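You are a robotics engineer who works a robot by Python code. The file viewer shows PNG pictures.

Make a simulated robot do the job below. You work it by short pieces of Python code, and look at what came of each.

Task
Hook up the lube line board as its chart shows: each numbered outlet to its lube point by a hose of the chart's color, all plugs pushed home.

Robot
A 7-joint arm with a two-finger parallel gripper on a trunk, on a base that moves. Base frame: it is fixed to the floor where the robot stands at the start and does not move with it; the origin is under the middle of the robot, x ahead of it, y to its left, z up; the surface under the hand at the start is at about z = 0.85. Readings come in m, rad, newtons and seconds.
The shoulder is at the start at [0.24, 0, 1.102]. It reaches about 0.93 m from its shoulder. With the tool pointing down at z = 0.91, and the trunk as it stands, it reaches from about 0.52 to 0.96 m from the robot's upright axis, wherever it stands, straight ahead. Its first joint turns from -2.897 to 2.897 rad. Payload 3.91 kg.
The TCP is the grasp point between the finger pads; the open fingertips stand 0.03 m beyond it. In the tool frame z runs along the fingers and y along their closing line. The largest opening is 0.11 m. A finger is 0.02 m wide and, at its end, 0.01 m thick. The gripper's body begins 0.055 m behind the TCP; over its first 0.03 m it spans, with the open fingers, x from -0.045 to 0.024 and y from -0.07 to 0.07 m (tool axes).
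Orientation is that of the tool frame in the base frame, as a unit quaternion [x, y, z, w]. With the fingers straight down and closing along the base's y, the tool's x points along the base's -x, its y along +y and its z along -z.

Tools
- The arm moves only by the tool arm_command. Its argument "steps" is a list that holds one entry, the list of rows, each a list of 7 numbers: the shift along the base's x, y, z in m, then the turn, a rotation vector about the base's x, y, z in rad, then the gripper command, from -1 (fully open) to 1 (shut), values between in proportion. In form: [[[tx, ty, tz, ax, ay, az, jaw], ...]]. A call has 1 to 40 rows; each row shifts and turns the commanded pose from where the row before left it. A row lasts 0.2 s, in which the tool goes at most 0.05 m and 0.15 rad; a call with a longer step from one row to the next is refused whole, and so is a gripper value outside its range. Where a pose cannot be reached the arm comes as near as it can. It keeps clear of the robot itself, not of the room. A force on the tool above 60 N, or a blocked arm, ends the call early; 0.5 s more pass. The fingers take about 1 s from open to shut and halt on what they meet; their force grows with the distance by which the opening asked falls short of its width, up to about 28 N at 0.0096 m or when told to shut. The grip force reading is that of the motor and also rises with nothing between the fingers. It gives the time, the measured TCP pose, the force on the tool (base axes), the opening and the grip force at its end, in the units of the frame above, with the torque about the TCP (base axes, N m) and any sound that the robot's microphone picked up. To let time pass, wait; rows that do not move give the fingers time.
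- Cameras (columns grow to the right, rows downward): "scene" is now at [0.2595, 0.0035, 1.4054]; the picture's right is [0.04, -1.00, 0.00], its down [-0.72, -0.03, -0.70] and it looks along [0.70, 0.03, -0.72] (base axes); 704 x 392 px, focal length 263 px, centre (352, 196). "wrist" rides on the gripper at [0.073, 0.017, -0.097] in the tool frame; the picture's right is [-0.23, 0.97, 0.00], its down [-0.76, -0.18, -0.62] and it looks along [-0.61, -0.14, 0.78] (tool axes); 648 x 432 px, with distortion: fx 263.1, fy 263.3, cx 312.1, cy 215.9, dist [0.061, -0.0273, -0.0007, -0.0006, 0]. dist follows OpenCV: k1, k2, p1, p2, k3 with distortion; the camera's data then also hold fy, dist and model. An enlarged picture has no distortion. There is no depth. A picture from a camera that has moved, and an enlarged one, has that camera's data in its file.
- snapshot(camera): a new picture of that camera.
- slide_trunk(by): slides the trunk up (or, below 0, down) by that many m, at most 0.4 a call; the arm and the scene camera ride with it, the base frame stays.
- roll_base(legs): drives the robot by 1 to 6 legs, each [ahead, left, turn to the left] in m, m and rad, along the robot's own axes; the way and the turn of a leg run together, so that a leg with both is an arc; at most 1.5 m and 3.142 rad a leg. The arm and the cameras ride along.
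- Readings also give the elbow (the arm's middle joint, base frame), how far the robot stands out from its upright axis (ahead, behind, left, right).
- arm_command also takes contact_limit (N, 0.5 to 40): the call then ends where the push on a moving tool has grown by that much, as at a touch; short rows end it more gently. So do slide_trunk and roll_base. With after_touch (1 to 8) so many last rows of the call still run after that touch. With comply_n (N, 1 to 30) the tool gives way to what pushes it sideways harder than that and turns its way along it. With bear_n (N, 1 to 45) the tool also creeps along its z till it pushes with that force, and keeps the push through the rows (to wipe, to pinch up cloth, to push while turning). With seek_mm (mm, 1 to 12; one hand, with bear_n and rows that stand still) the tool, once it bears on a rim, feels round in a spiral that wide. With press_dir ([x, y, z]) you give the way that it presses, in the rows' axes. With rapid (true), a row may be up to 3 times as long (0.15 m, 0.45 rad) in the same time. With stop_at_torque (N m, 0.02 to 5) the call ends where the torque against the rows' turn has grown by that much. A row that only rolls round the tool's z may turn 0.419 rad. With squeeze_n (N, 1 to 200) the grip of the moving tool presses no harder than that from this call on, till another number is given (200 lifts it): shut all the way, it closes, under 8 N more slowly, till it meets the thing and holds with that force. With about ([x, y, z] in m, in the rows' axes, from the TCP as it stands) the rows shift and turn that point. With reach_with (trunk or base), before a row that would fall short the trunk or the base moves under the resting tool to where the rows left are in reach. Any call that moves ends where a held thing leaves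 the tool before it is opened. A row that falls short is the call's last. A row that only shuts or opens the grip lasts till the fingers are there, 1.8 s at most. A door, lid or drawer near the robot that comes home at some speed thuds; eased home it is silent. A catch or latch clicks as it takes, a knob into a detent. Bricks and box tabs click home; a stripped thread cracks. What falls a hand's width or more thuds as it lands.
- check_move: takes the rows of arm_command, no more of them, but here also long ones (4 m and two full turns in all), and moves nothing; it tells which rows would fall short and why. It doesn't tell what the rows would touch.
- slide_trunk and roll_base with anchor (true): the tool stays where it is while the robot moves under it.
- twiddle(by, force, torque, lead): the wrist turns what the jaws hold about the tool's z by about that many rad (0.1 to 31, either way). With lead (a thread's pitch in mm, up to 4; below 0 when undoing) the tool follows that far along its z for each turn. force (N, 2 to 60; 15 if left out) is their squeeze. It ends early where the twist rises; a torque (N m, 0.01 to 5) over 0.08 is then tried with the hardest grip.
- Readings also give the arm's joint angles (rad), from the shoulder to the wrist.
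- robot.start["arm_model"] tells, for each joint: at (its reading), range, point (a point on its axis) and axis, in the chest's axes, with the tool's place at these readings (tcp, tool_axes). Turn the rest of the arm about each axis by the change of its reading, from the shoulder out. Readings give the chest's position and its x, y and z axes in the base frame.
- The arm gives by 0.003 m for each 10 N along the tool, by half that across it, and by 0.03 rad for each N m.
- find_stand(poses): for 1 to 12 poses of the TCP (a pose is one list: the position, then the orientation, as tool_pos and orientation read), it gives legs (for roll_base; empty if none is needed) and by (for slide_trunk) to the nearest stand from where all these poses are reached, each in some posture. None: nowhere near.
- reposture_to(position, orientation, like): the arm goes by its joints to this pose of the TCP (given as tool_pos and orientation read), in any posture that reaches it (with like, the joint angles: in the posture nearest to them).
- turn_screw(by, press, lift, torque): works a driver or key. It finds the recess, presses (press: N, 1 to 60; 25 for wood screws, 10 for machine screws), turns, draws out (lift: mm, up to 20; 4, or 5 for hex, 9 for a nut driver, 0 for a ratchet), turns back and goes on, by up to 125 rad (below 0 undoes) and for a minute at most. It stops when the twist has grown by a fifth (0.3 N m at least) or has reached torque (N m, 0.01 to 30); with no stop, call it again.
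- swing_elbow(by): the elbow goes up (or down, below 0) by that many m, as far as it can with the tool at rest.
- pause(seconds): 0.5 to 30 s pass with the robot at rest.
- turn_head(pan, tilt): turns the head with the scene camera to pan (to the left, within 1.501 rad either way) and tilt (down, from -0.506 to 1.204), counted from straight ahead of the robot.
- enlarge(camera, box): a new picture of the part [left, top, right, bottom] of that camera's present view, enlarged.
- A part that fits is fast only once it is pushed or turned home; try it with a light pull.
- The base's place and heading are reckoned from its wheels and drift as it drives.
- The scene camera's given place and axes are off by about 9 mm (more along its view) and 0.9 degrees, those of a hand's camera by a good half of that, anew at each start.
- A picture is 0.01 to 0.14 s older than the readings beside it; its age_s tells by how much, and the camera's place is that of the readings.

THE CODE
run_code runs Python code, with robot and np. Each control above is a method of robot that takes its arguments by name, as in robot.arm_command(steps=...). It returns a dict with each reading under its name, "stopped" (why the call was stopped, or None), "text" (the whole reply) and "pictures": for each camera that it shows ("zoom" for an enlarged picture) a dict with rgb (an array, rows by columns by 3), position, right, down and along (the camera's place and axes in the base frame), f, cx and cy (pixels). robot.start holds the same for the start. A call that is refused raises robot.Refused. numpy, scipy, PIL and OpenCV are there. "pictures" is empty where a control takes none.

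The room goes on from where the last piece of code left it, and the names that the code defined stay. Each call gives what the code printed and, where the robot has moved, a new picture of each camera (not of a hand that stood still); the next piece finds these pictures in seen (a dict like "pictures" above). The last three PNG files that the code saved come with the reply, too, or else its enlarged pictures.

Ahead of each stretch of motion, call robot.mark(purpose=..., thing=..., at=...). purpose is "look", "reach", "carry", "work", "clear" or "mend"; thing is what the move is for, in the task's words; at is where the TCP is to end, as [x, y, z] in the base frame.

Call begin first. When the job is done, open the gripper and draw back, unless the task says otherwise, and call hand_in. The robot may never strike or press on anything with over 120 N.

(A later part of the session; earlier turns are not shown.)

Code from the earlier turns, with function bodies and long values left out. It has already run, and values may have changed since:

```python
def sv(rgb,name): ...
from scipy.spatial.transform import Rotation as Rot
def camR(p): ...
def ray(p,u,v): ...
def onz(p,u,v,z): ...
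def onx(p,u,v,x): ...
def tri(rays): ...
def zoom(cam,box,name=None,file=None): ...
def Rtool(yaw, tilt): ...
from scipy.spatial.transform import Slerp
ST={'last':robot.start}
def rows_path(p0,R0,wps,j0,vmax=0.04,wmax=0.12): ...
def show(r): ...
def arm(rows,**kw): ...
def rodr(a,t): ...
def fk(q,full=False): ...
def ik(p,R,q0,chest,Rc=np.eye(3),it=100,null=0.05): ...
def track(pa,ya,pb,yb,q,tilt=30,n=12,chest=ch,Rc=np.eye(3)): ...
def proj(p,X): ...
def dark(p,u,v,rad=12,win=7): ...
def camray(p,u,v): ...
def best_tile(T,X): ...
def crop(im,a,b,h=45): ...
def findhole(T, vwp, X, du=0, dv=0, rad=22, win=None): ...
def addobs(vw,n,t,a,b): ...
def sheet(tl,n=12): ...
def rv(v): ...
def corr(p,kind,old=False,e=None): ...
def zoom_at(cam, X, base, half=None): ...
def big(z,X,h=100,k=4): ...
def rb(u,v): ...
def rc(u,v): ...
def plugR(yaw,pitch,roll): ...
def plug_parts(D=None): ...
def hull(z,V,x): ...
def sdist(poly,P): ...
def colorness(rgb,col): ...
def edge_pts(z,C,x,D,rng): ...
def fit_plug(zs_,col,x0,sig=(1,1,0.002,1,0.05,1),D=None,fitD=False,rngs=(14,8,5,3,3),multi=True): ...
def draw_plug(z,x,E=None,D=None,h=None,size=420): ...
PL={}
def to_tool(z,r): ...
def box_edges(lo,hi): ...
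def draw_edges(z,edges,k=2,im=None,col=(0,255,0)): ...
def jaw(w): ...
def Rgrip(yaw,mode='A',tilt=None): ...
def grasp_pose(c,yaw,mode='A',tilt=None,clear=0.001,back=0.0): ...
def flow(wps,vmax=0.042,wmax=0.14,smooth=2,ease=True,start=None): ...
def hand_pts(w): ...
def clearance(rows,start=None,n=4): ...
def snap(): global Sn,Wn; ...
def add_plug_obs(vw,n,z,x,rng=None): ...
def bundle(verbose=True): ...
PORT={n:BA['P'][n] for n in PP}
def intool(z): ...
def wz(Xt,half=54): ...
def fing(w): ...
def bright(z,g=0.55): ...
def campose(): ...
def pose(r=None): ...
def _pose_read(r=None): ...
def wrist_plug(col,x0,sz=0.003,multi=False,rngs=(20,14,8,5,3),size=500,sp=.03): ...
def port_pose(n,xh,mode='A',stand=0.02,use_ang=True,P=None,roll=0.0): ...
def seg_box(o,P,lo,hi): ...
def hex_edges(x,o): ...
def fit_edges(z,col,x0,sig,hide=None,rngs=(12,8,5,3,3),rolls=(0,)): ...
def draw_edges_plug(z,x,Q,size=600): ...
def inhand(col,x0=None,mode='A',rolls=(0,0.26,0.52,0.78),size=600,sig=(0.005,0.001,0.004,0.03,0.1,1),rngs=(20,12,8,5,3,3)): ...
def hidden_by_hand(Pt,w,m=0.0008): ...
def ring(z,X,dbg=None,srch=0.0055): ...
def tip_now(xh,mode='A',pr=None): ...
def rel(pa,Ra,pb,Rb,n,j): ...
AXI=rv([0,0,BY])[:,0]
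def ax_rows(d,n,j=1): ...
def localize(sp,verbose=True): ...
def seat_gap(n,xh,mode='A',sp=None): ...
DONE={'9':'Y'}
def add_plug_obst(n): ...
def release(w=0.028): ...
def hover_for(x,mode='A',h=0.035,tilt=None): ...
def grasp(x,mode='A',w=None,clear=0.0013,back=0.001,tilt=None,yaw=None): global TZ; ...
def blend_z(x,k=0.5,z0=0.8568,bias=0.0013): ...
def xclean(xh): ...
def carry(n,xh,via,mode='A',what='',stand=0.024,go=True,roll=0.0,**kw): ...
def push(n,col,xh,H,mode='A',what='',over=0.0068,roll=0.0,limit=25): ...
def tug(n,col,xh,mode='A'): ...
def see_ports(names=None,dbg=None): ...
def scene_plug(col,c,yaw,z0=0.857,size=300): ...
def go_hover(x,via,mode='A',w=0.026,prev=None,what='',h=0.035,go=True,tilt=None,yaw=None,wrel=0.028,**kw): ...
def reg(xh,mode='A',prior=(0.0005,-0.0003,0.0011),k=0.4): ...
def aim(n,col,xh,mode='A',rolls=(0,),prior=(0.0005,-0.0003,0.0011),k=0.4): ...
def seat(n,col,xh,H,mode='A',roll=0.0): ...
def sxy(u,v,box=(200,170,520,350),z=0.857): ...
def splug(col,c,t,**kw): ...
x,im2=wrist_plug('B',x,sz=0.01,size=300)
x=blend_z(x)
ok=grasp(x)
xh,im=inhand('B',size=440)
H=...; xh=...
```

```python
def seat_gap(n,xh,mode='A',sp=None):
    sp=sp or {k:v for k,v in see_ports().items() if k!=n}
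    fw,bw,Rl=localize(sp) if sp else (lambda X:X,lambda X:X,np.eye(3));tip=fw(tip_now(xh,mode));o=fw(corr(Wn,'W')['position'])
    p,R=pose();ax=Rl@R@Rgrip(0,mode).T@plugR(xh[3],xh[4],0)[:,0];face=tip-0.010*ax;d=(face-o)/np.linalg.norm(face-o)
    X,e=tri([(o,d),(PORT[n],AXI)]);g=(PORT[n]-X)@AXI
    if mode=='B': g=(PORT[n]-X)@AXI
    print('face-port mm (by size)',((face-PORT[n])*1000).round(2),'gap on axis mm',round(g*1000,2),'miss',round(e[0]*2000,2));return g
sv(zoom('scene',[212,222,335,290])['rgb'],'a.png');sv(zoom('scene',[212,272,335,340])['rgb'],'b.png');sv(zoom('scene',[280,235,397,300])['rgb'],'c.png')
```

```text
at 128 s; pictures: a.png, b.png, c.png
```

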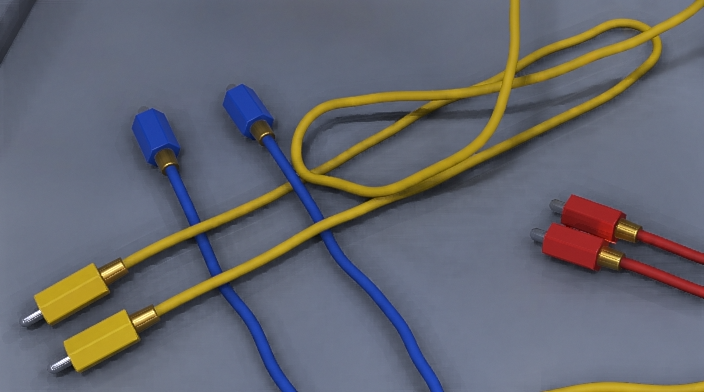

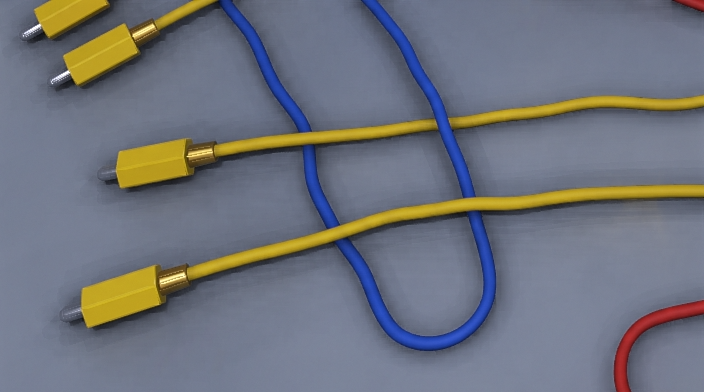

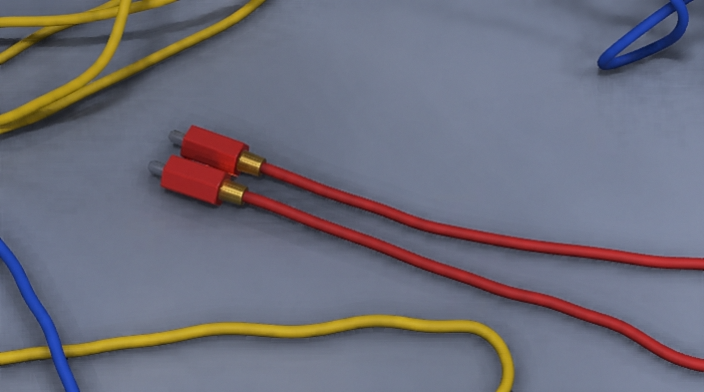

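```python
x,im=splug('Y',(67,245),(48,255));PL['Y2b']=x
x2,im2=splug('Y',(57,226),(38,238));PL['Y2a']=x2
x3,im3=splug('Y',(75,335),(55,343));PL['Y3b']=x3
sv(np.hstack([im,im2,im3]),'a.png');print(np.linalg.norm(x[:2]-x2[:2]))
hp,hR,gp=hover_for(x,'B');p0,R0=pose()
Rm=Slerp([0,1],Rot.from_matrix([R0,hR]))(0.5).as_matrix()
rows=go_hover(x,[([0.72,0.14,1.04],Rm)],mode='B',w=0.022,prev='7',go=False)
q=np.array(ST['last']['joint angles']);p,R=pose();chn=np.array(ST['last']['chest position']);Rcn=np.array(ST['last']['chest axes']).T
def simq(rows,q,p,R):
    out=[]
    for r_ in rows:
        p=p+r_[:3];R=rv(r_[3:6])@R;q,e1,e2,el=ik(p,R,q,chn,Rcn,it=14,null=0.02);out.append(np.r_[q,e1,e2,el])
    return np.array(out),q,p,R
o,q,p,R=simq(rows,q,p,R);print(o[::4].round(2),o[-1].round(2))
pp,pR=port_pose('RPB',np.zeros(6),'B',stand=-0.01)
r2=flow([(np.array([0.6,0.12,1.0]),Rgrip(np.radians(70),'B'),1),(pp,pR,1)],start=(p,R));o,*_=simq(r2,q,p,R);print(o[::3].round(2),clearance(r2,(p,R)))
```

```text
scene plug 0.23 56 [0.6299 0.3014 0.857 ] [128.  -0.  -0.]
scene plug 0.29 53 [0.6526 0.3227 0.857 ] [131.7   0.1  -0.5]
scene plug 0.22 65 [0.5294 0.2558 0.857 ] [110.3  -0.    1.1]
0.03116072971296121
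16 [('block', (0.0346, 0)), ('table', (0.036, 13)), ('board', (0.0561, 0)), ('plug9', (0.0696, 0))] every row is in reach
[[ 0.85  1.74 -1.55  1.75 -1.82  1.25 -2.16  0.    0.    0.5  -0.24  1.16]
 [ 0.81  1.79 -1.42  1.78 -1.55  1.47 -1.94  0.    0.    0.51 -0.22  1.18]
 [ 0.68  1.73 -1.39  1.76 -1.2   1.56 -1.49  0.    0.    0.54 -0.19  1.16]
 [ 0.55  1.52 -1.47  1.75 -1.06  1.35 -1.11  0.    0.    0.57 -0.15  1.09]] [ 0.54  1.44 -1.54  1.75 -1.09  1.27 -1.09  0.    0.    0.57 -0.14  1.06]
[[ 0.57  1.45 -1.54  1.79 -1.09  1.25 -1.05  0.    0.    0.56 -0.15  1.06]
 [ 0.85  1.52 -1.53  2.08 -1.18  1.06 -0.67  0.    0.    0.51 -0.24  1.09]
 [ 1.15  1.64 -1.47  2.34 -1.3   0.91 -0.24  0.    0.    0.43 -0.31  1.13]
 [ 1.34  1.71 -1.47  2.35 -1.45  0.85  0.07  0.    0.    0.36 -0.33  1.15]
 [ 1.35  1.74 -1.54  2.17 -1.65  0.84  0.37  0.    0.    0.36 -0.33  1.16]
 [ 1.26  1.74 -1.61  1.91 -1.85  0.9   0.69  0.    0.    0.39 -0.32  1.16]] [('fitRPB', (0.0069, 17)), ('plugRCT', (0.0236, 17)), ('board', (0.0257, 17)), ('table', (0.0392, 0))]
at 128 s; pictures: scene, wrist, a.png
```

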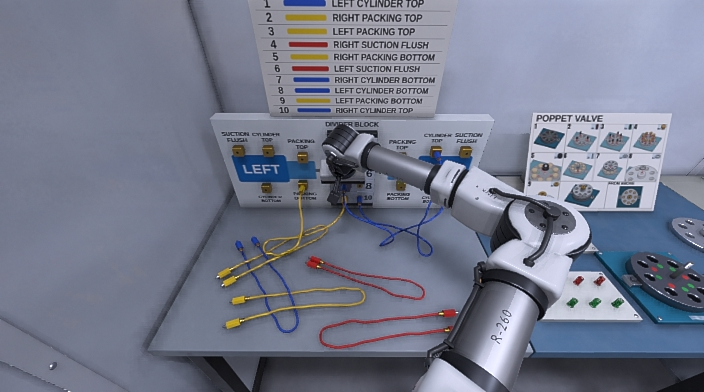

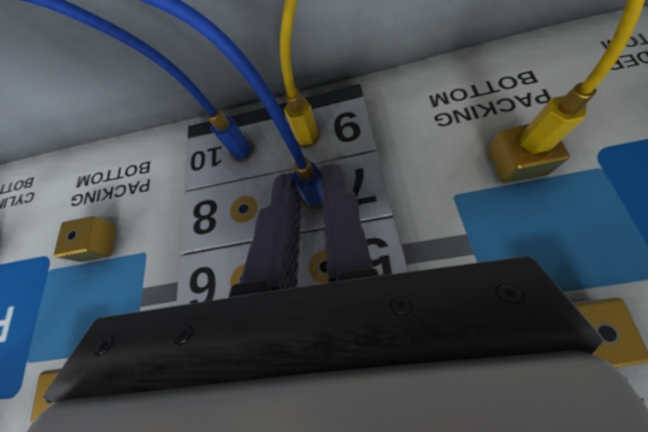

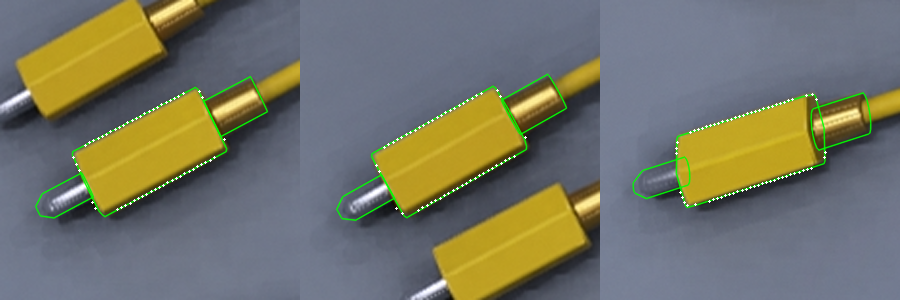

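```python
x=PL['Y2b']
rows=go_hover(x,[([0.72,0.14,1.04],Rm)],mode='B',w=0.022,prev='7',what='first plug of the yellow hose for RIGHT PACKING BOTTOM')
x,im=wrist_plug('Y',x,sz=0.01,size=440);print(blend_z(x)[:3],PL['Y2b'][:3])
z=zoom_at('wrist',x[:3],Wn,half=60);sc,xe,Q,n=fit_edges(z,'Y',x,(1,1,0.01,1,0.03,0.03));print(sc,n,xe[:3],np.degrees(xe[3:]))
sv(np.hstack([im,draw_edges_plug(z,xe,Q,440)]),'a.png')
```

```text
16 [('block', (0.0346, 0)), ('table', (0.036, 13)), ('board', (0.0561, 0)), ('plug9', (0.0696, 0))] every row is in reach
released 0.0285 [-0.4, 0.3, 0.1] None
{'stopped': None, 'time': 132.2, 'tool_pos': [0.6394, 0.2852, 0.9159], 'orientation': [0.412, 0.844, 0.149, -0.31], 'contact_force': [0.3, 0.6, 0.0], 'moment': [0.01, -0.03, 0.02], 'width': 0.0227, 'grip_force': 0.0, 'joint angles': [0.543, 1.435, -1.536, 1.752, -1.082, 1.274, -1.091], 'elbow': [0.5673, -0.1437, 1.0536]}
{"joints allow a turn about the tool's z of": [4.712, -1.92]}
cam in tool [ 0.0716  0.0169 -0.0959] fk [0.6404 0.2856 0.9176] read [0.6394, 0.2852, 0.9159]
plug 0.691 143 [0.6266 0.3009 0.8422] [125.8  -1.8 -22.2]
[0.6278 0.3006 0.8502] [0.6299 0.3014 0.857 ]
0.4228462456012476 160 [0.6256 0.3014 0.837 ] [125.6405  -1.7704 -20.0743]
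at 132 s; pictures: scene, wrist, a.png
```

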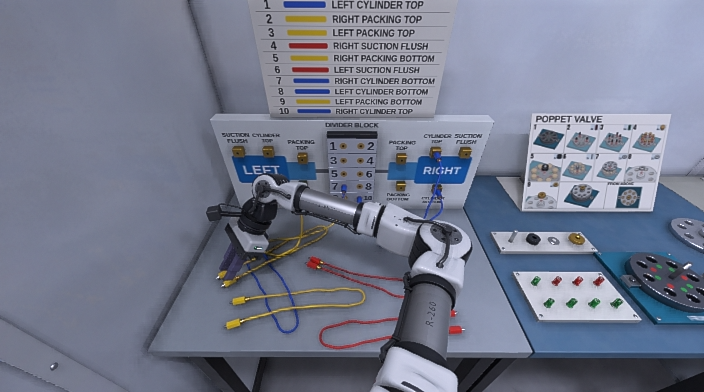

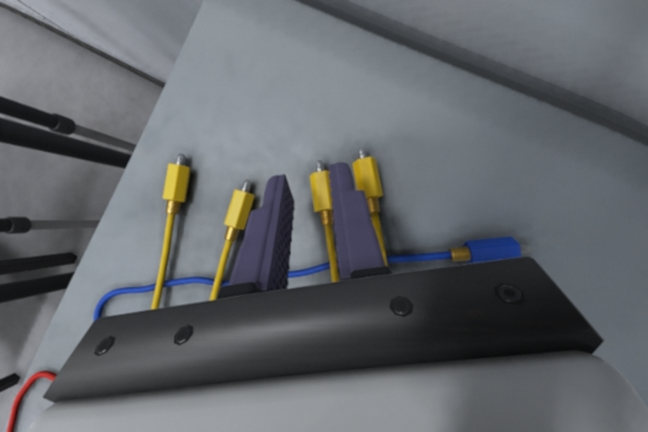

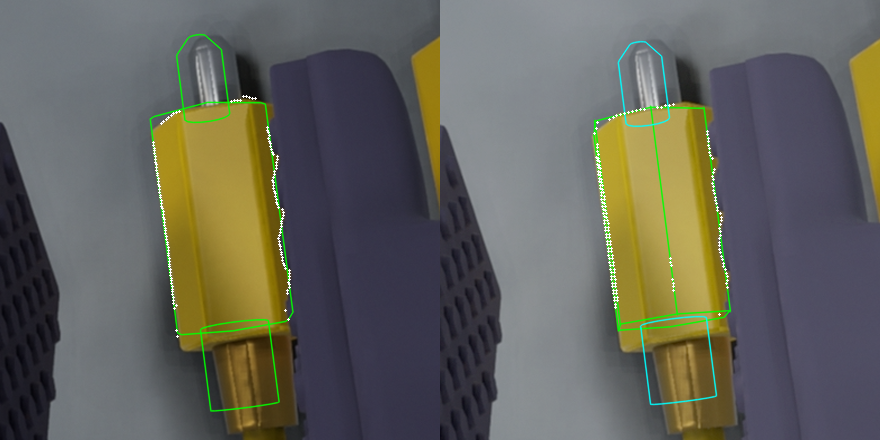

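```python
def wrist_plug2(col,x0,sig=(1,1,0.0001,1,0.004,0.004),rngs=(30,20,12,8,5,3),size=440,rolls=(0,),z0=0.8568):
    p,R=pose();w=ST['last']['width'];z=zoom_at('wrist',np.array(x0[:3]),Wn,half=60);x0=np.array(x0,float)
    if z0 is not None: x0[2]=z0;x0[4]=0;x0[5]=0
    sc,xe,Q,n=fit_edges(z,col,x0,sig,lambda P: hidden_by_hand((P-p)@R,w,m=0.001),rngs=rngs,rolls=rolls)
    print('plug',round(sc,2),n,xe[:3],np.degrees(xe[3:]).round(1));return xe,draw_edges_plug(z,xe,Q,size)
x,im=wrist_plug2('Y',PL['Y2b']);xa,im2=wrist_plug2('Y',PL['Y2a']);xb,im3=wrist_plug2('Y',PL['Y3b'])
wrist_plug2('Y',x,sig=(1,1,0.01,1,0.004,0.004),rngs=(5,3,3));wrist_plug2('Y',xb,sig=(1,1,0.01,1,0.004,0.004),rngs=(5,3,3))
sv(np.hstack([im,im2,im3]),'a.png')
```

```text
plug 0.48 136 [0.6307 0.3003 0.8568] [125.8  -0.    2. ]
plug 0.55 198 [0.6532 0.3215 0.8568] [128.6  -0.    1.1]
plug 0.69 223 [0.5307 0.2556 0.8568] [108.2  -0.   -1. ]
plug 0.63 154 [0.631  0.3002 0.8582] [125.8  -0.    2.1]
plug 0.7 226 [0.5307 0.2556 0.8568] [108.2  -0.   -1.1]
at 132 s; pictures: a.png
```

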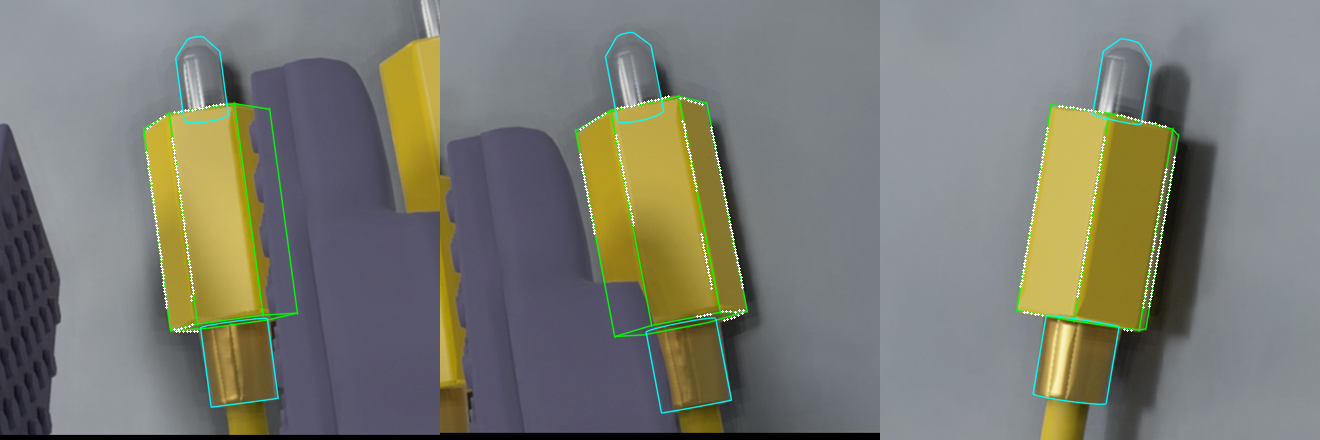

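```python
PL['Y2a'][:]=xa;PL['Y3b'][:]=xb
x[2]=0.857
ok=grasp(x,'B',w=0.022,clear=0.001,back=-0.002)
xh,im=inhand('Y',[-0.002,0,-0.0004,0,0,0],'B',size=600,sig=(0.005,0.001,0.002,0.03,0.03,1));sv(im,'a.png')
```

```text
4 [('table', (0.001, 3)), ('plugLPB', (0.071, 3)), ('fitLPT', (0.0739, 0)), ('wall', (0.0896, 3))]
width 0.0145 grip 28.0 force [-0.7, 0.1, 0.1]
cam in tool [ 0.0717  0.0167 -0.0957] fk [0.6415 0.2873 0.8827] read [0.641, 0.2876, 0.8829]
in hand 0.58 218 [-2.33  0.18 -0.37] [ 0.4 -1.4  2.2] tip [20.67  0.35 -0.95]
at 135 s; pictures: scene, wrist, a.png
```

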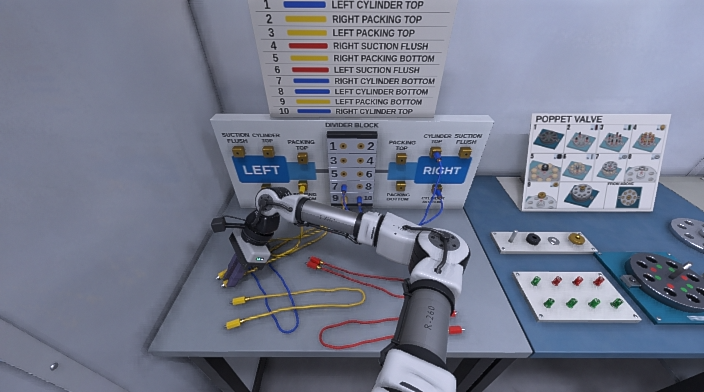

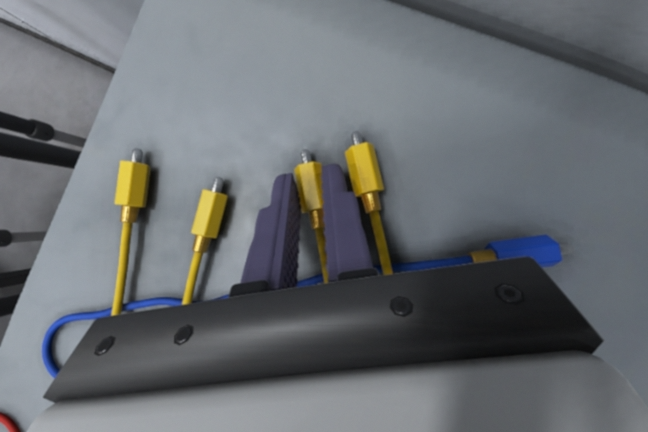

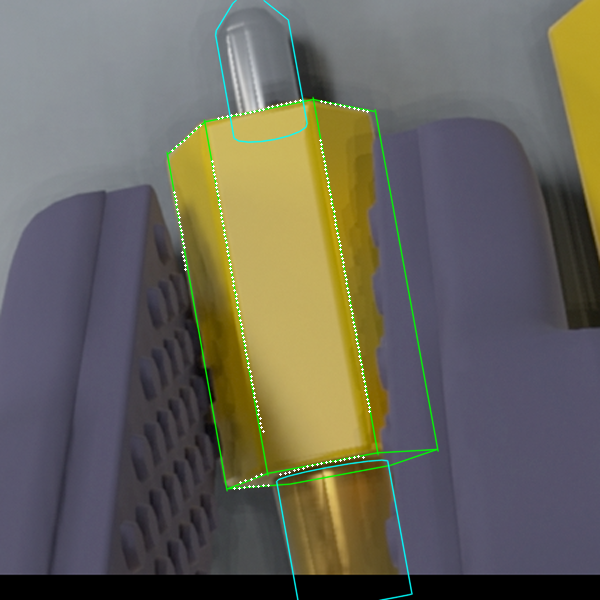

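```python
xg=xh.copy();xh[2]=-0.0001;xh[4]=0;p0,R0=pose()
Zg=wz([0,0,0.03],60)
rows=carry('RPB',xh,[(p0+[-0.005,-0.012,0.055],Rgrip(np.radians(120),'B')),(np.array([0.59,0.15,0.98]),Rgrip(np.radians(78),'B')),(np.array([0.66,-0.03,1.02]),Rgrip(np.radians(30),'B')),(np.array([0.755,-0.12,1.0]),Rgrip(np.radians(4),'B'))],mode='B',what='yellow hose plug to RIGHT PACKING BOTTOM')
def aimB(n,col,xg,z=-0.0001):
    xh,im=inhand(col,xg,'B',rolls=(0,),size=440,sig=(0.005,0.001,0.002,0.03,0.03,1));xh=reg(xh,'B',(xg[0],xg[1],z),0.25);xh[4]=0.3*(xh[4]-xg[4]);print('used',(xh[:3]*1000).round(2),np.degrees(xh[4]))
    dbg=[];sp=see_ports(dbg=dbg)
    if n not in sp: sp.update(see_ports([n],dbg=dbg))
    fw,bw,Rl=localize(sp) if sp else (lambda X:X,lambda X:X,np.eye(3));H=bw(PORT[n])
    print('tip - hole mm',((tip_now(xclean(xh),'B')-H)*1000).round(2))
    dbg=dbg[-4:];pad=np.zeros((440,440,3),np.uint8)
    if dbg: s=sheet(dbg,2);pad[:s.shape[0],:s.shape[1]]=s
    sv(np.hstack([im,pad]),'a.png');return xh,H
xh,H=aimB('RPB','Y',xg)
sv(np.hstack([Zg['rgb'],wz([0,0,0.03],60)['rgb']]),'c.png')
```

```text
20 [('table', (0.0385, 0)), ('fitRPB', (0.0386, 18)), ('plugRCT', (0.0392, 18)), ('board', (0.0574, 18))] every row is in reach
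{'stopped': None, 'time': 139.3, 'tool_pos': [0.821, -0.1361, 0.9735], 'orientation': [0.941, 0.0, 0.338, 0.003], 'contact_force': [1.0, -0.2, -0.6], 'moment': [-0.02, -0.01, -0.01], 'width': 0.0145, 'grip_force': 28.3, 'joint angles': [1.274, 1.81, -1.662, 1.916, -1.885, 0.89, 0.853], 'elbow': [0.3818, -0.3168, 1.1841]}
{"joints allow a turn about the tool's z of": [2.967, -4.014]}
cam in tool [ 0.0722  0.0183 -0.0975] fk [ 0.8211 -0.1364  0.9737] read [0.821, -0.1361, 0.9735]
in hand 0.59 216 [-2.07  0.53 -1.76] [ 1.  -1.7 -3. ] tip [20.92  0.92 -2.43]
used [-2.25  0.37 -0.5 ] -0.0668051697592467
seen {'8': (0.1, -0.3), 'RPB': (-0.5, -0.1)}
view shift mm [ 0.2   0.49 -0.37] deg [ 0.02 -0.   -0.03] cost 0.2
tip - hole mm [-26.38  -0.44  -0.81]
at 140 s; pictures: scene, wrist, a.png, c.png
```

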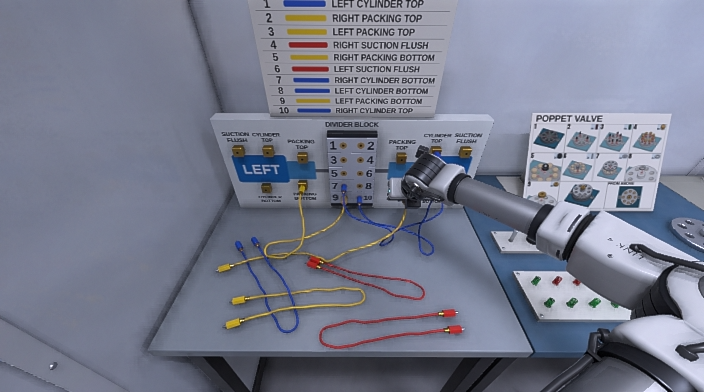

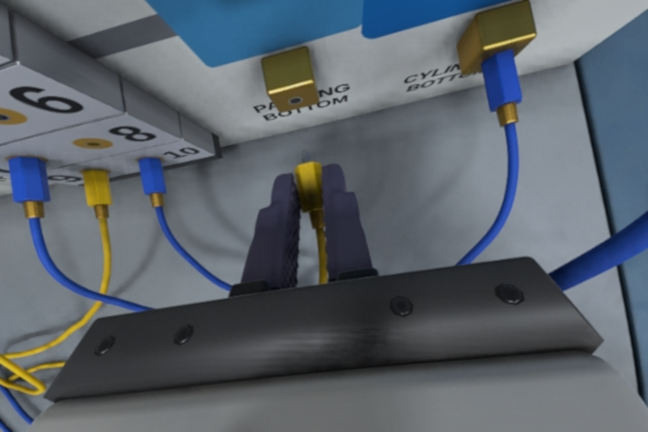

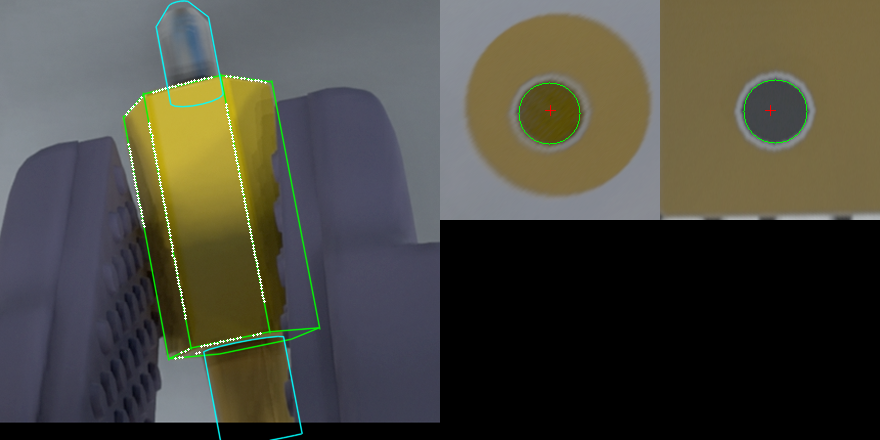

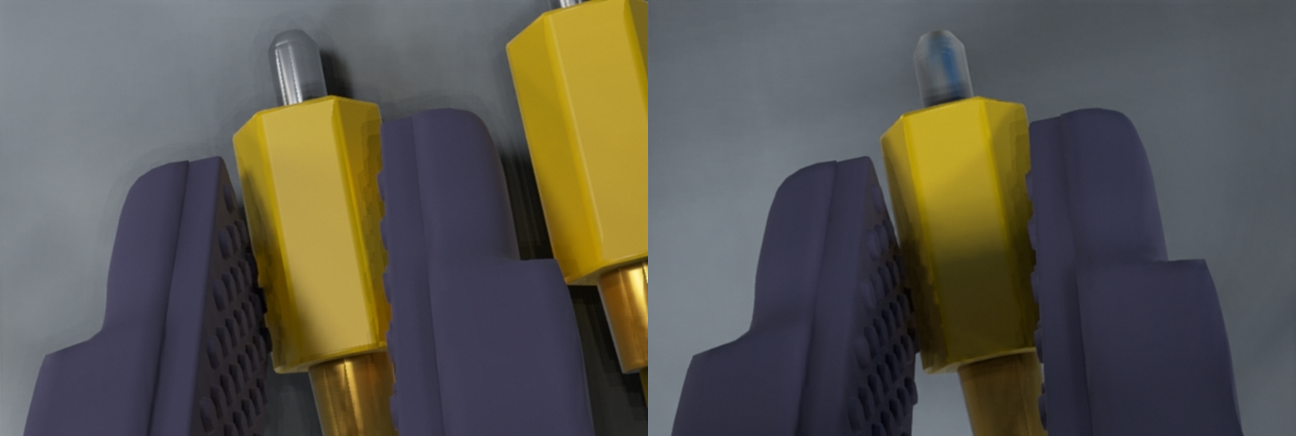

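```python
xh[2]=-0.0003
def push(n,col,xh,H,mode='A',what='',over=0.0074,roll=0.0,limit=25):
    pp,pR=port_pose(n,xclean(xh),mode,stand=0.003,P=H,roll=roll);p0,R0=pose()
    robot.mark(purpose='work',thing=what,at=list(map(float,pp+0.013*AXI)))
    r=arm(rel(p0,R0,pp,pR,4,1)+ax_rows(0.009,3)+ax_rows(0.004+over,5)+ax_rows(0,2),contact_limit=limit)
    print('push:',r['stopped'],r['contact_force'],r.get('mean force'),'heard',r.get('heard'));snap()
    x2,im=inhand(col,xh,mode,rolls=(0,),size=440);sv(im,'a.png');g=seat_gap(n,x2,mode)
    return r,x2,g
seat('RPB','Y',xh,H,'B');sv(bright(wz([0.003,0,0.035],60),0.7)['rgb'],'a.png')
```

```text
push: None [-21.8, -1.1, 2.1] [-21.6, -0.98, 1.28] heard snap
cam in tool [ 0.0727  0.0176 -0.0974] fk [ 0.8557 -0.1348  0.9748] read [0.8569, -0.1358, 0.9748]
in hand 0.63 217 [-1.75  0.69 -3.5 ] [ 0.3  1.  -2. ] tip [21.25  0.8  -3.11]
seen {'6': (1.2, -0.3), '8': (0.7, -0.3), 'RPT': (0.5, 0.2)}
view shift mm [ 0.13 -0.42 -0.44] deg [ 0.08  0.02 -0.03] cost 0.4
face-port mm (by size) [ 0.7   0.11 -1.98] gap on axis mm -0.27 miss 0.14
tug -9.2 [2.77, -1.8, 0.6] None None
cam in tool [ 0.072   0.0175 -0.0962] fk [ 0.8552 -0.1365  0.9736] read [0.8554, -0.136, 0.9753]
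in hand 0.63 213 [-1.79  0.66 -3.2 ] [ 0.   1.  -2.1] tip [21.21  0.66 -2.82]
seen {'6': (3.8, -2.6), '8': (3.9, -3.8), 'RPT': (0.8, -1.4)}
view shift mm [ 0.84 -0.13  0.03] deg [-0.   -0.02 -0.01] cost 0.3
face-port mm (by size) [ 0.65 -0.07 -1.65] gap on axis mm -0.26 miss 0.27
SEATED RPB
at 144 s; pictures: scene, wrist, b.png, a.png
```

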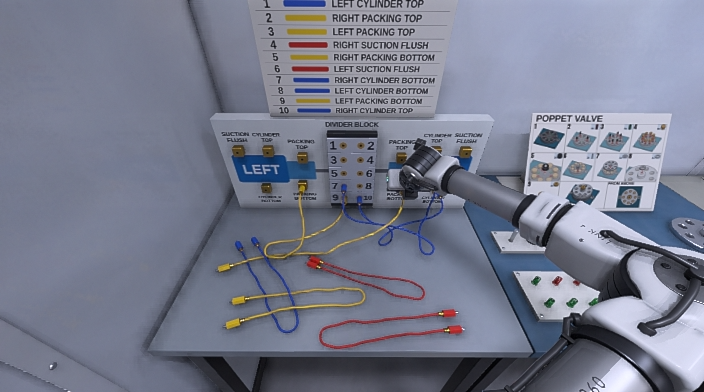

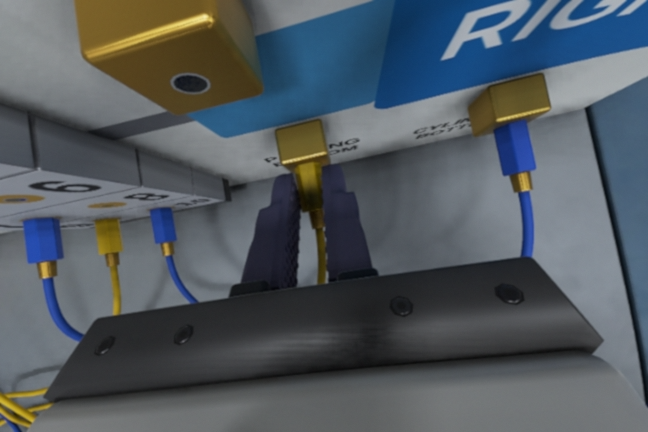

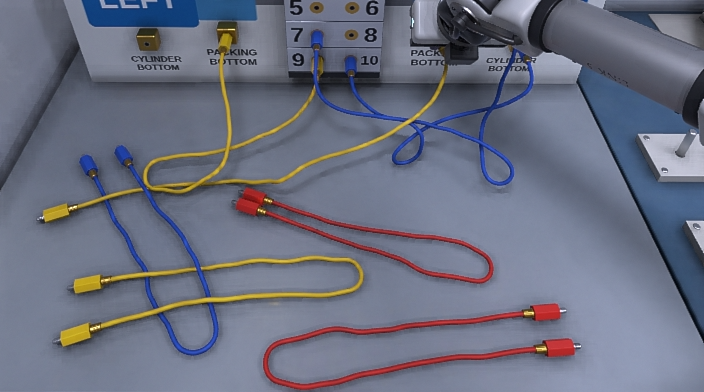

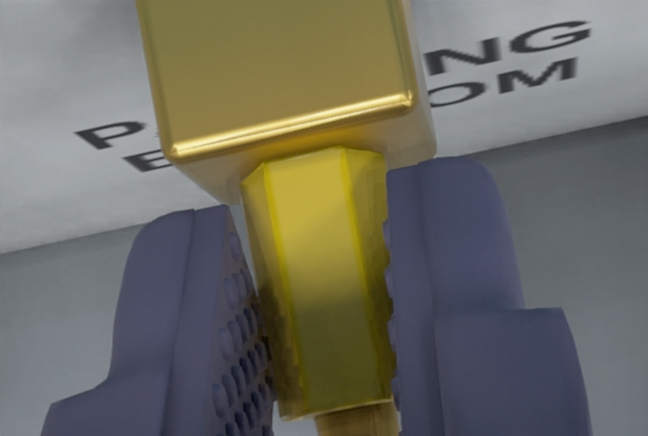

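```python
x,im=splug('Y',(75,335),(55,343));x[3]-=np.radians(1.5);PL['Y3b']=x
rows=go_hover(x,[([0.66,0.04,1.04],Rgrip(np.radians(50),'B'))],mode='B',w=0.028,prev='RPB',what='first plug of the yellow hose for LEFT PACKING TOP')
x,im=wrist_plug2('Y',PL['Y3b']);xf,_=wrist_plug2('Y',x,sig=(1,1,0.01,1,0.004,0.004),rngs=(5,3,3));sv(im,'a.png')
```

```text
scene plug 0.22 65 [0.5293 0.2559 0.857 ] [110.4  -0.    1. ]
19 [('table', (0.036, 16)), ('plugRCT', (0.0474, 0)), ('fitRPB', (0.0531, 0)), ('fitRPT', (0.0581, 0))] every row is in reach
released 0.0285 [-0.4, 0.7, -0.6] None
{'stopped': None, 'time': 149.3, 'tool_pos': [0.5352, 0.2398, 0.9138], 'orientation': [0.548, 0.765, 0.196, -0.277], 'contact_force': [-0.3, 0.9, 1.0], 'moment': [0.01, -0.02, 0.0], 'width': 0.0285, 'grip_force': 0.0, 'joint angles': [0.85, 1.511, -1.637, 2.302, -1.323, 0.946, -0.538], 'elbow': [0.5088, -0.2371, 1.0792]}
{"joints allow a turn about the tool's z of": [4.189, -2.443]}
cam in tool [ 0.0729  0.0171 -0.0966] fk [0.537  0.2388 0.9155] read [0.5352, 0.2398, 0.9138]
plug 0.55 229 [0.5307 0.2551 0.8568] [109.1  -2.   -0. ]
plug 0.56 223 [0.5307 0.255  0.857 ] [109.  -2.  -0.]
at 149 s; pictures: scene, wrist, a.png
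```

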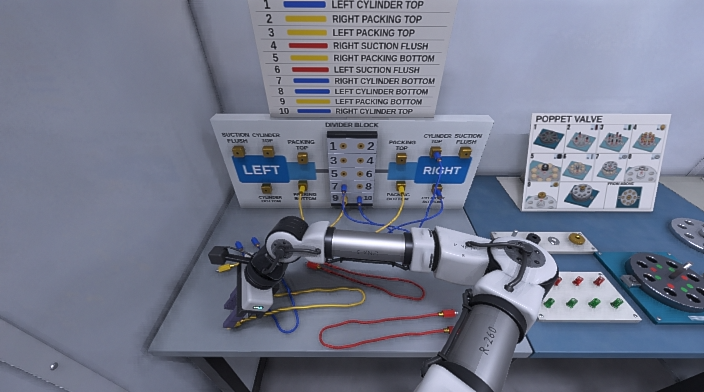

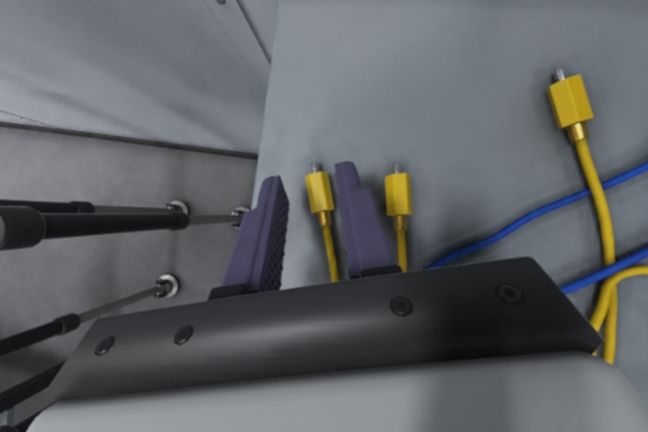

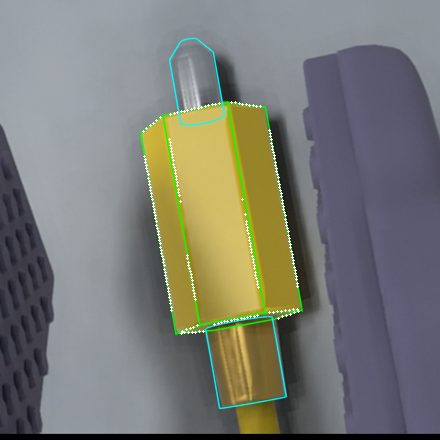

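```python
ok=grasp(x,'B',clear=0.0007,back=-0.002)
xg,im=inhand('Y',[-0.002,0,-0.0004,0,0,0],'B',size=440,sig=(0.005,0.001,0.002,0.03,0.03,1));Zg=wz([0,0,0.03],60)
if ok:
    xh=xg.copy();xh[2]=-0.0007;xh[4]=0;p0,R0=pose()
    rows=carry('LPT',xh,[(p0+[0.0,-0.015,0.06],Rgrip(np.radians(100),'B')),(np.array([0.63,0.16,1.04]),Rgrip(np.radians(50),'B')),(np.array([0.75,0.145,1.08]),Rgrip(np.radians(6),'B'))],mode='B',what='yellow hose plug to LEFT PACKING TOP')
    xh,H=aimB('LPT','Y',xg,z=-0.0007)
    sv(np.hstack([Zg['rgb'],wz([0,0,0.03],60)['rgb']]),'c.png')
```

```text
4 [('table', (0.0005, 3)), ('wall', (0.1379, 0)), ('plug7', (0.1986, 3)), ('plugLPB', (0.2, 3))]
width 0.0146 grip 27.9 force [-0.3, 0.5, -0.3]
cam in tool [ 0.0728  0.0164 -0.0967] fk [0.5386 0.2378 0.8817] read [0.5376, 0.2392, 0.8812]
in hand 0.6 220 [-1.28  0.39  0.15] [ 0.4 -1.4 -2.4] tip [21.71  0.54 -0.41]
18 [('table', (0.0378, 0)), ('fitLPT', (0.0393, 16)), ('board', (0.0598, 16)), ('block', (0.0646, 16))] every row is in reach
{'stopped': None, 'time': 155.8, 'tool_pos': [0.8197, 0.1439, 1.0684], 'orientation': [0.939, 0.002, 0.344, 0.0], 'contact_force': [-0.1, 0.5, -0.5], 'moment': [0.01, -0.02, -0.01], 'width': 0.0146, 'grip_force': 28.3, 'joint angles': [0.689, 1.868, -1.466, 1.869, -1.922, 1.351, 1.285], 'elbow': [0.5341, -0.1809, 1.212]}
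{"joints allow a turn about the tool's z of": [2.269, -4.363]}
cam in tool [ 0.071   0.017  -0.0973] fk [0.8195 0.1444 1.0688] read [0.8197, 0.1439, 1.0684]
in hand 0.58 216 [-1.03  0.46 -1.15] [ 1.  -1.3 -3.3] tip [21.96  0.85 -1.67]
used [-1.08  0.41 -0.79] 0.021864162553306612
seen {'3': (-1.5, -2.5), '4': (-2.3, -2.4), '5': (-1.5, -3.5), '6': (-2.4, -3.4), '8': (-2.5, -4.2), 'LCT': (3.1, -2.9), 'LPT': (0.8, -3.1)}
view shift mm [ 1.46 -0.42 -0.35] deg [ 0.04 -0.03 -0.08] cost 1.0
tip - hole mm [-24.62   0.17  -0.46]
at 157 s; pictures: scene, wrist, a.png, c.png
```

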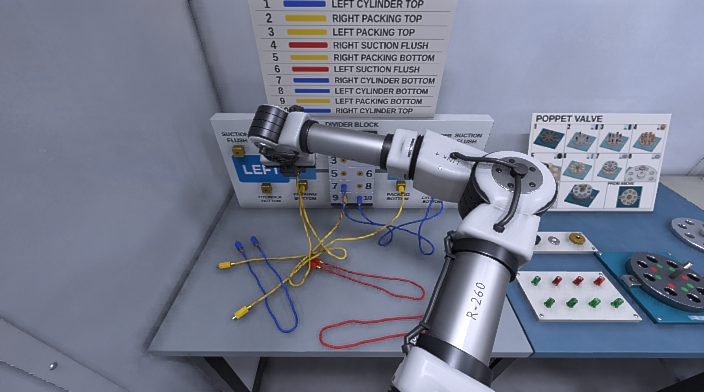

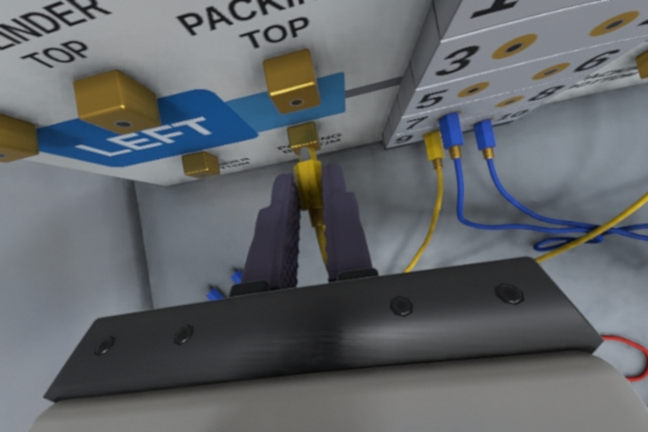

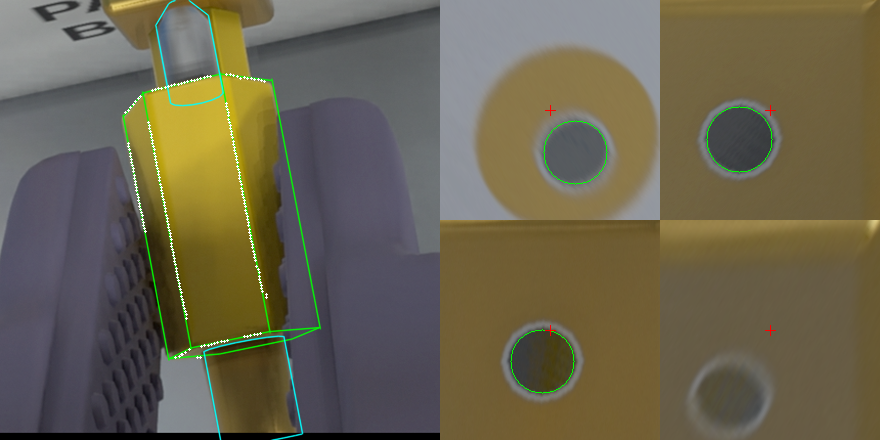

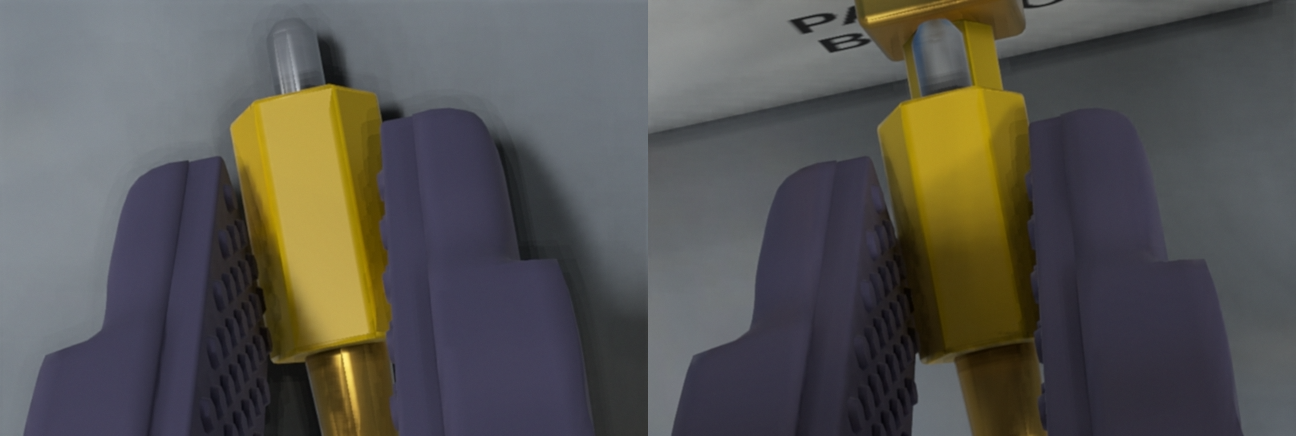

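```python
xh[4]=np.radians(-1.0)
seat('LPT','Y',xh,H,'B');sv(zoom('scene',[205,205,405,345])['rgb'],'c.png')
```

```text
push: None [-15.6, -2.9, -0.2] [-14.47, -2.31, -0.54] heard snap
cam in tool [ 0.0722  0.0177 -0.0964] fk [0.8542 0.1433 1.0671] read [0.8537, 0.1437, 1.0678]
in hand 0.63 210 [-0.82  0.62 -2.51] [ 0.4  1.5 -3.5] tip [22.17  0.8  -1.92]
seen {'1': (-1.7, -1.4), '3': (-1.7, -1.9), '4': (-2.1, -1.7), '5': (-1.7, -2.3), '6': (-2.1, -2.1), '8': (-2.1, -2.6), 'LCT': (1.3, -2.6)}
view shift mm [0.49 0.54 0.25] deg [ 0.04 -0.   -0.05] cost 0.4
face-port mm (by size) [ 0.56  0.14 -1.79] gap on axis mm -0.14 miss 0.07
tug -6.7 [-0.27, -0.32, 0.09] None None
cam in tool [ 0.0721  0.0171 -0.0972] fk [0.8544 0.144  1.0682] read [0.8533, 0.1436, 1.0673]
in hand 0.63 212 [-0.76  0.66 -2.74] [ 0.6  1.3 -3.4] tip [22.23  0.89 -2.21]
seen {'1': (-2.2, -1.9), '3': (-2.1, -2.7), '4': (-3.1, -2.8), '5': (-2.1, -3.4), '6': (-3.0, -3.5), '8': (-2.7, -3.9), 'LCT': (2.4, -2.7)}
view shift mm [ 0.9   0.2  -0.29] deg [ 0.    0.03 -0.02] cost 0.5
face-port mm (by size) [ 0.59  0.19 -2.08] gap on axis mm -0.06 miss 0.06
at 161 s; pictures: scene, wrist, a.png, b.png, c.png
```

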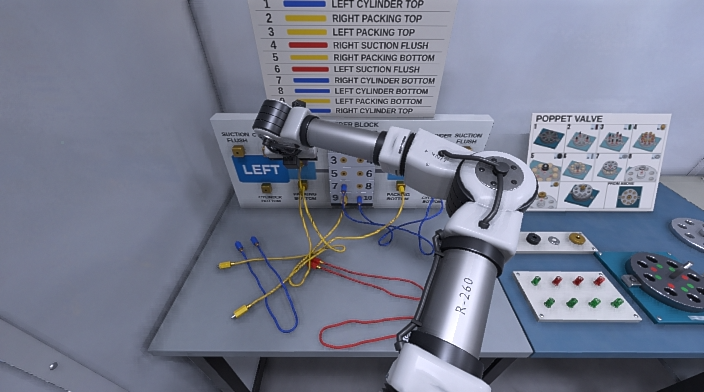

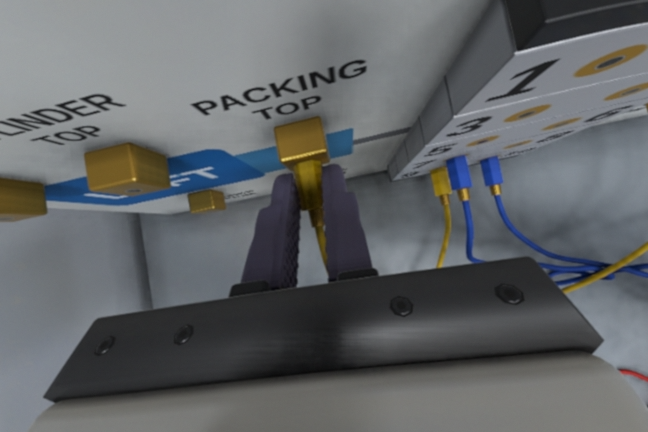

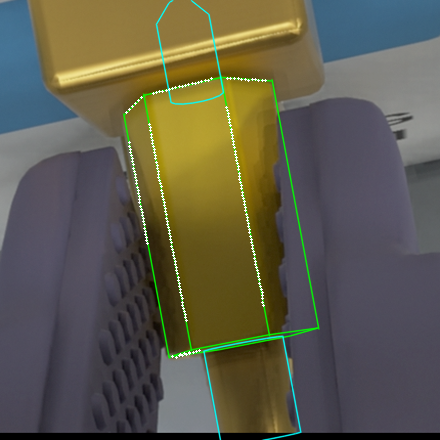

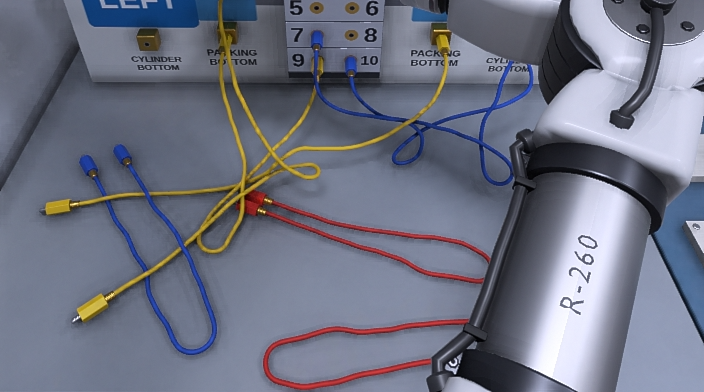

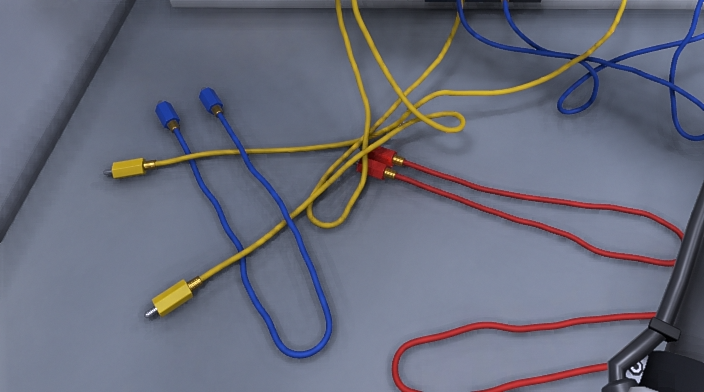

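```python
r=arm(ax_rows(-0.0015,1)+ax_rows(0,2));print(r.get('mean force'),r.get('heard'));snap()
x2,im=inhand('Y',xh,'B',rolls=(0,),size=440);g=seat_gap('LPT',x2,'B')
if r['mean force'][0]>1 and g<0.0009: DONE['LPT']='Y';print('SEATED')
sv(zoom('scene',[265,225,382,290])['rgb'],'a.png');sv(zoom('scene',[260,165,377,230])['rgb'],'b.png');sv(zoom('scene',[205,235,335,335])['rgb'],'c.png')
```

```text
[4.08, 0.32, 0.55] None
cam in tool [ 0.0714  0.0183 -0.0976] fk [0.8543 0.1438 1.0681] read [0.8533, 0.1445, 1.068]
in hand 0.63 210 [-0.8   0.64 -2.52] [ 0.4  1.5 -3.4] tip [22.19  0.78 -1.93]
seen {'1': (-3.8, -2.2), '3': (-3.8, -3.4), '4': (-5.1, -3.2), '5': (-4.0, -4.8), '6': (-5.2, -4.4), '8': (-5.1, -5.4), 'LCT': (3.9, -4.7)}
view shift mm [ 1.46  0.51 -1.01] deg [ 0.14  0.02 -0.09] cost 1.6
face-port mm (by size) [ 0.5   0.14 -1.87] gap on axis mm -0.01 miss 0.09
SEATED
at 162 s; pictures: scene, wrist, a.png, b.png, c.png
```

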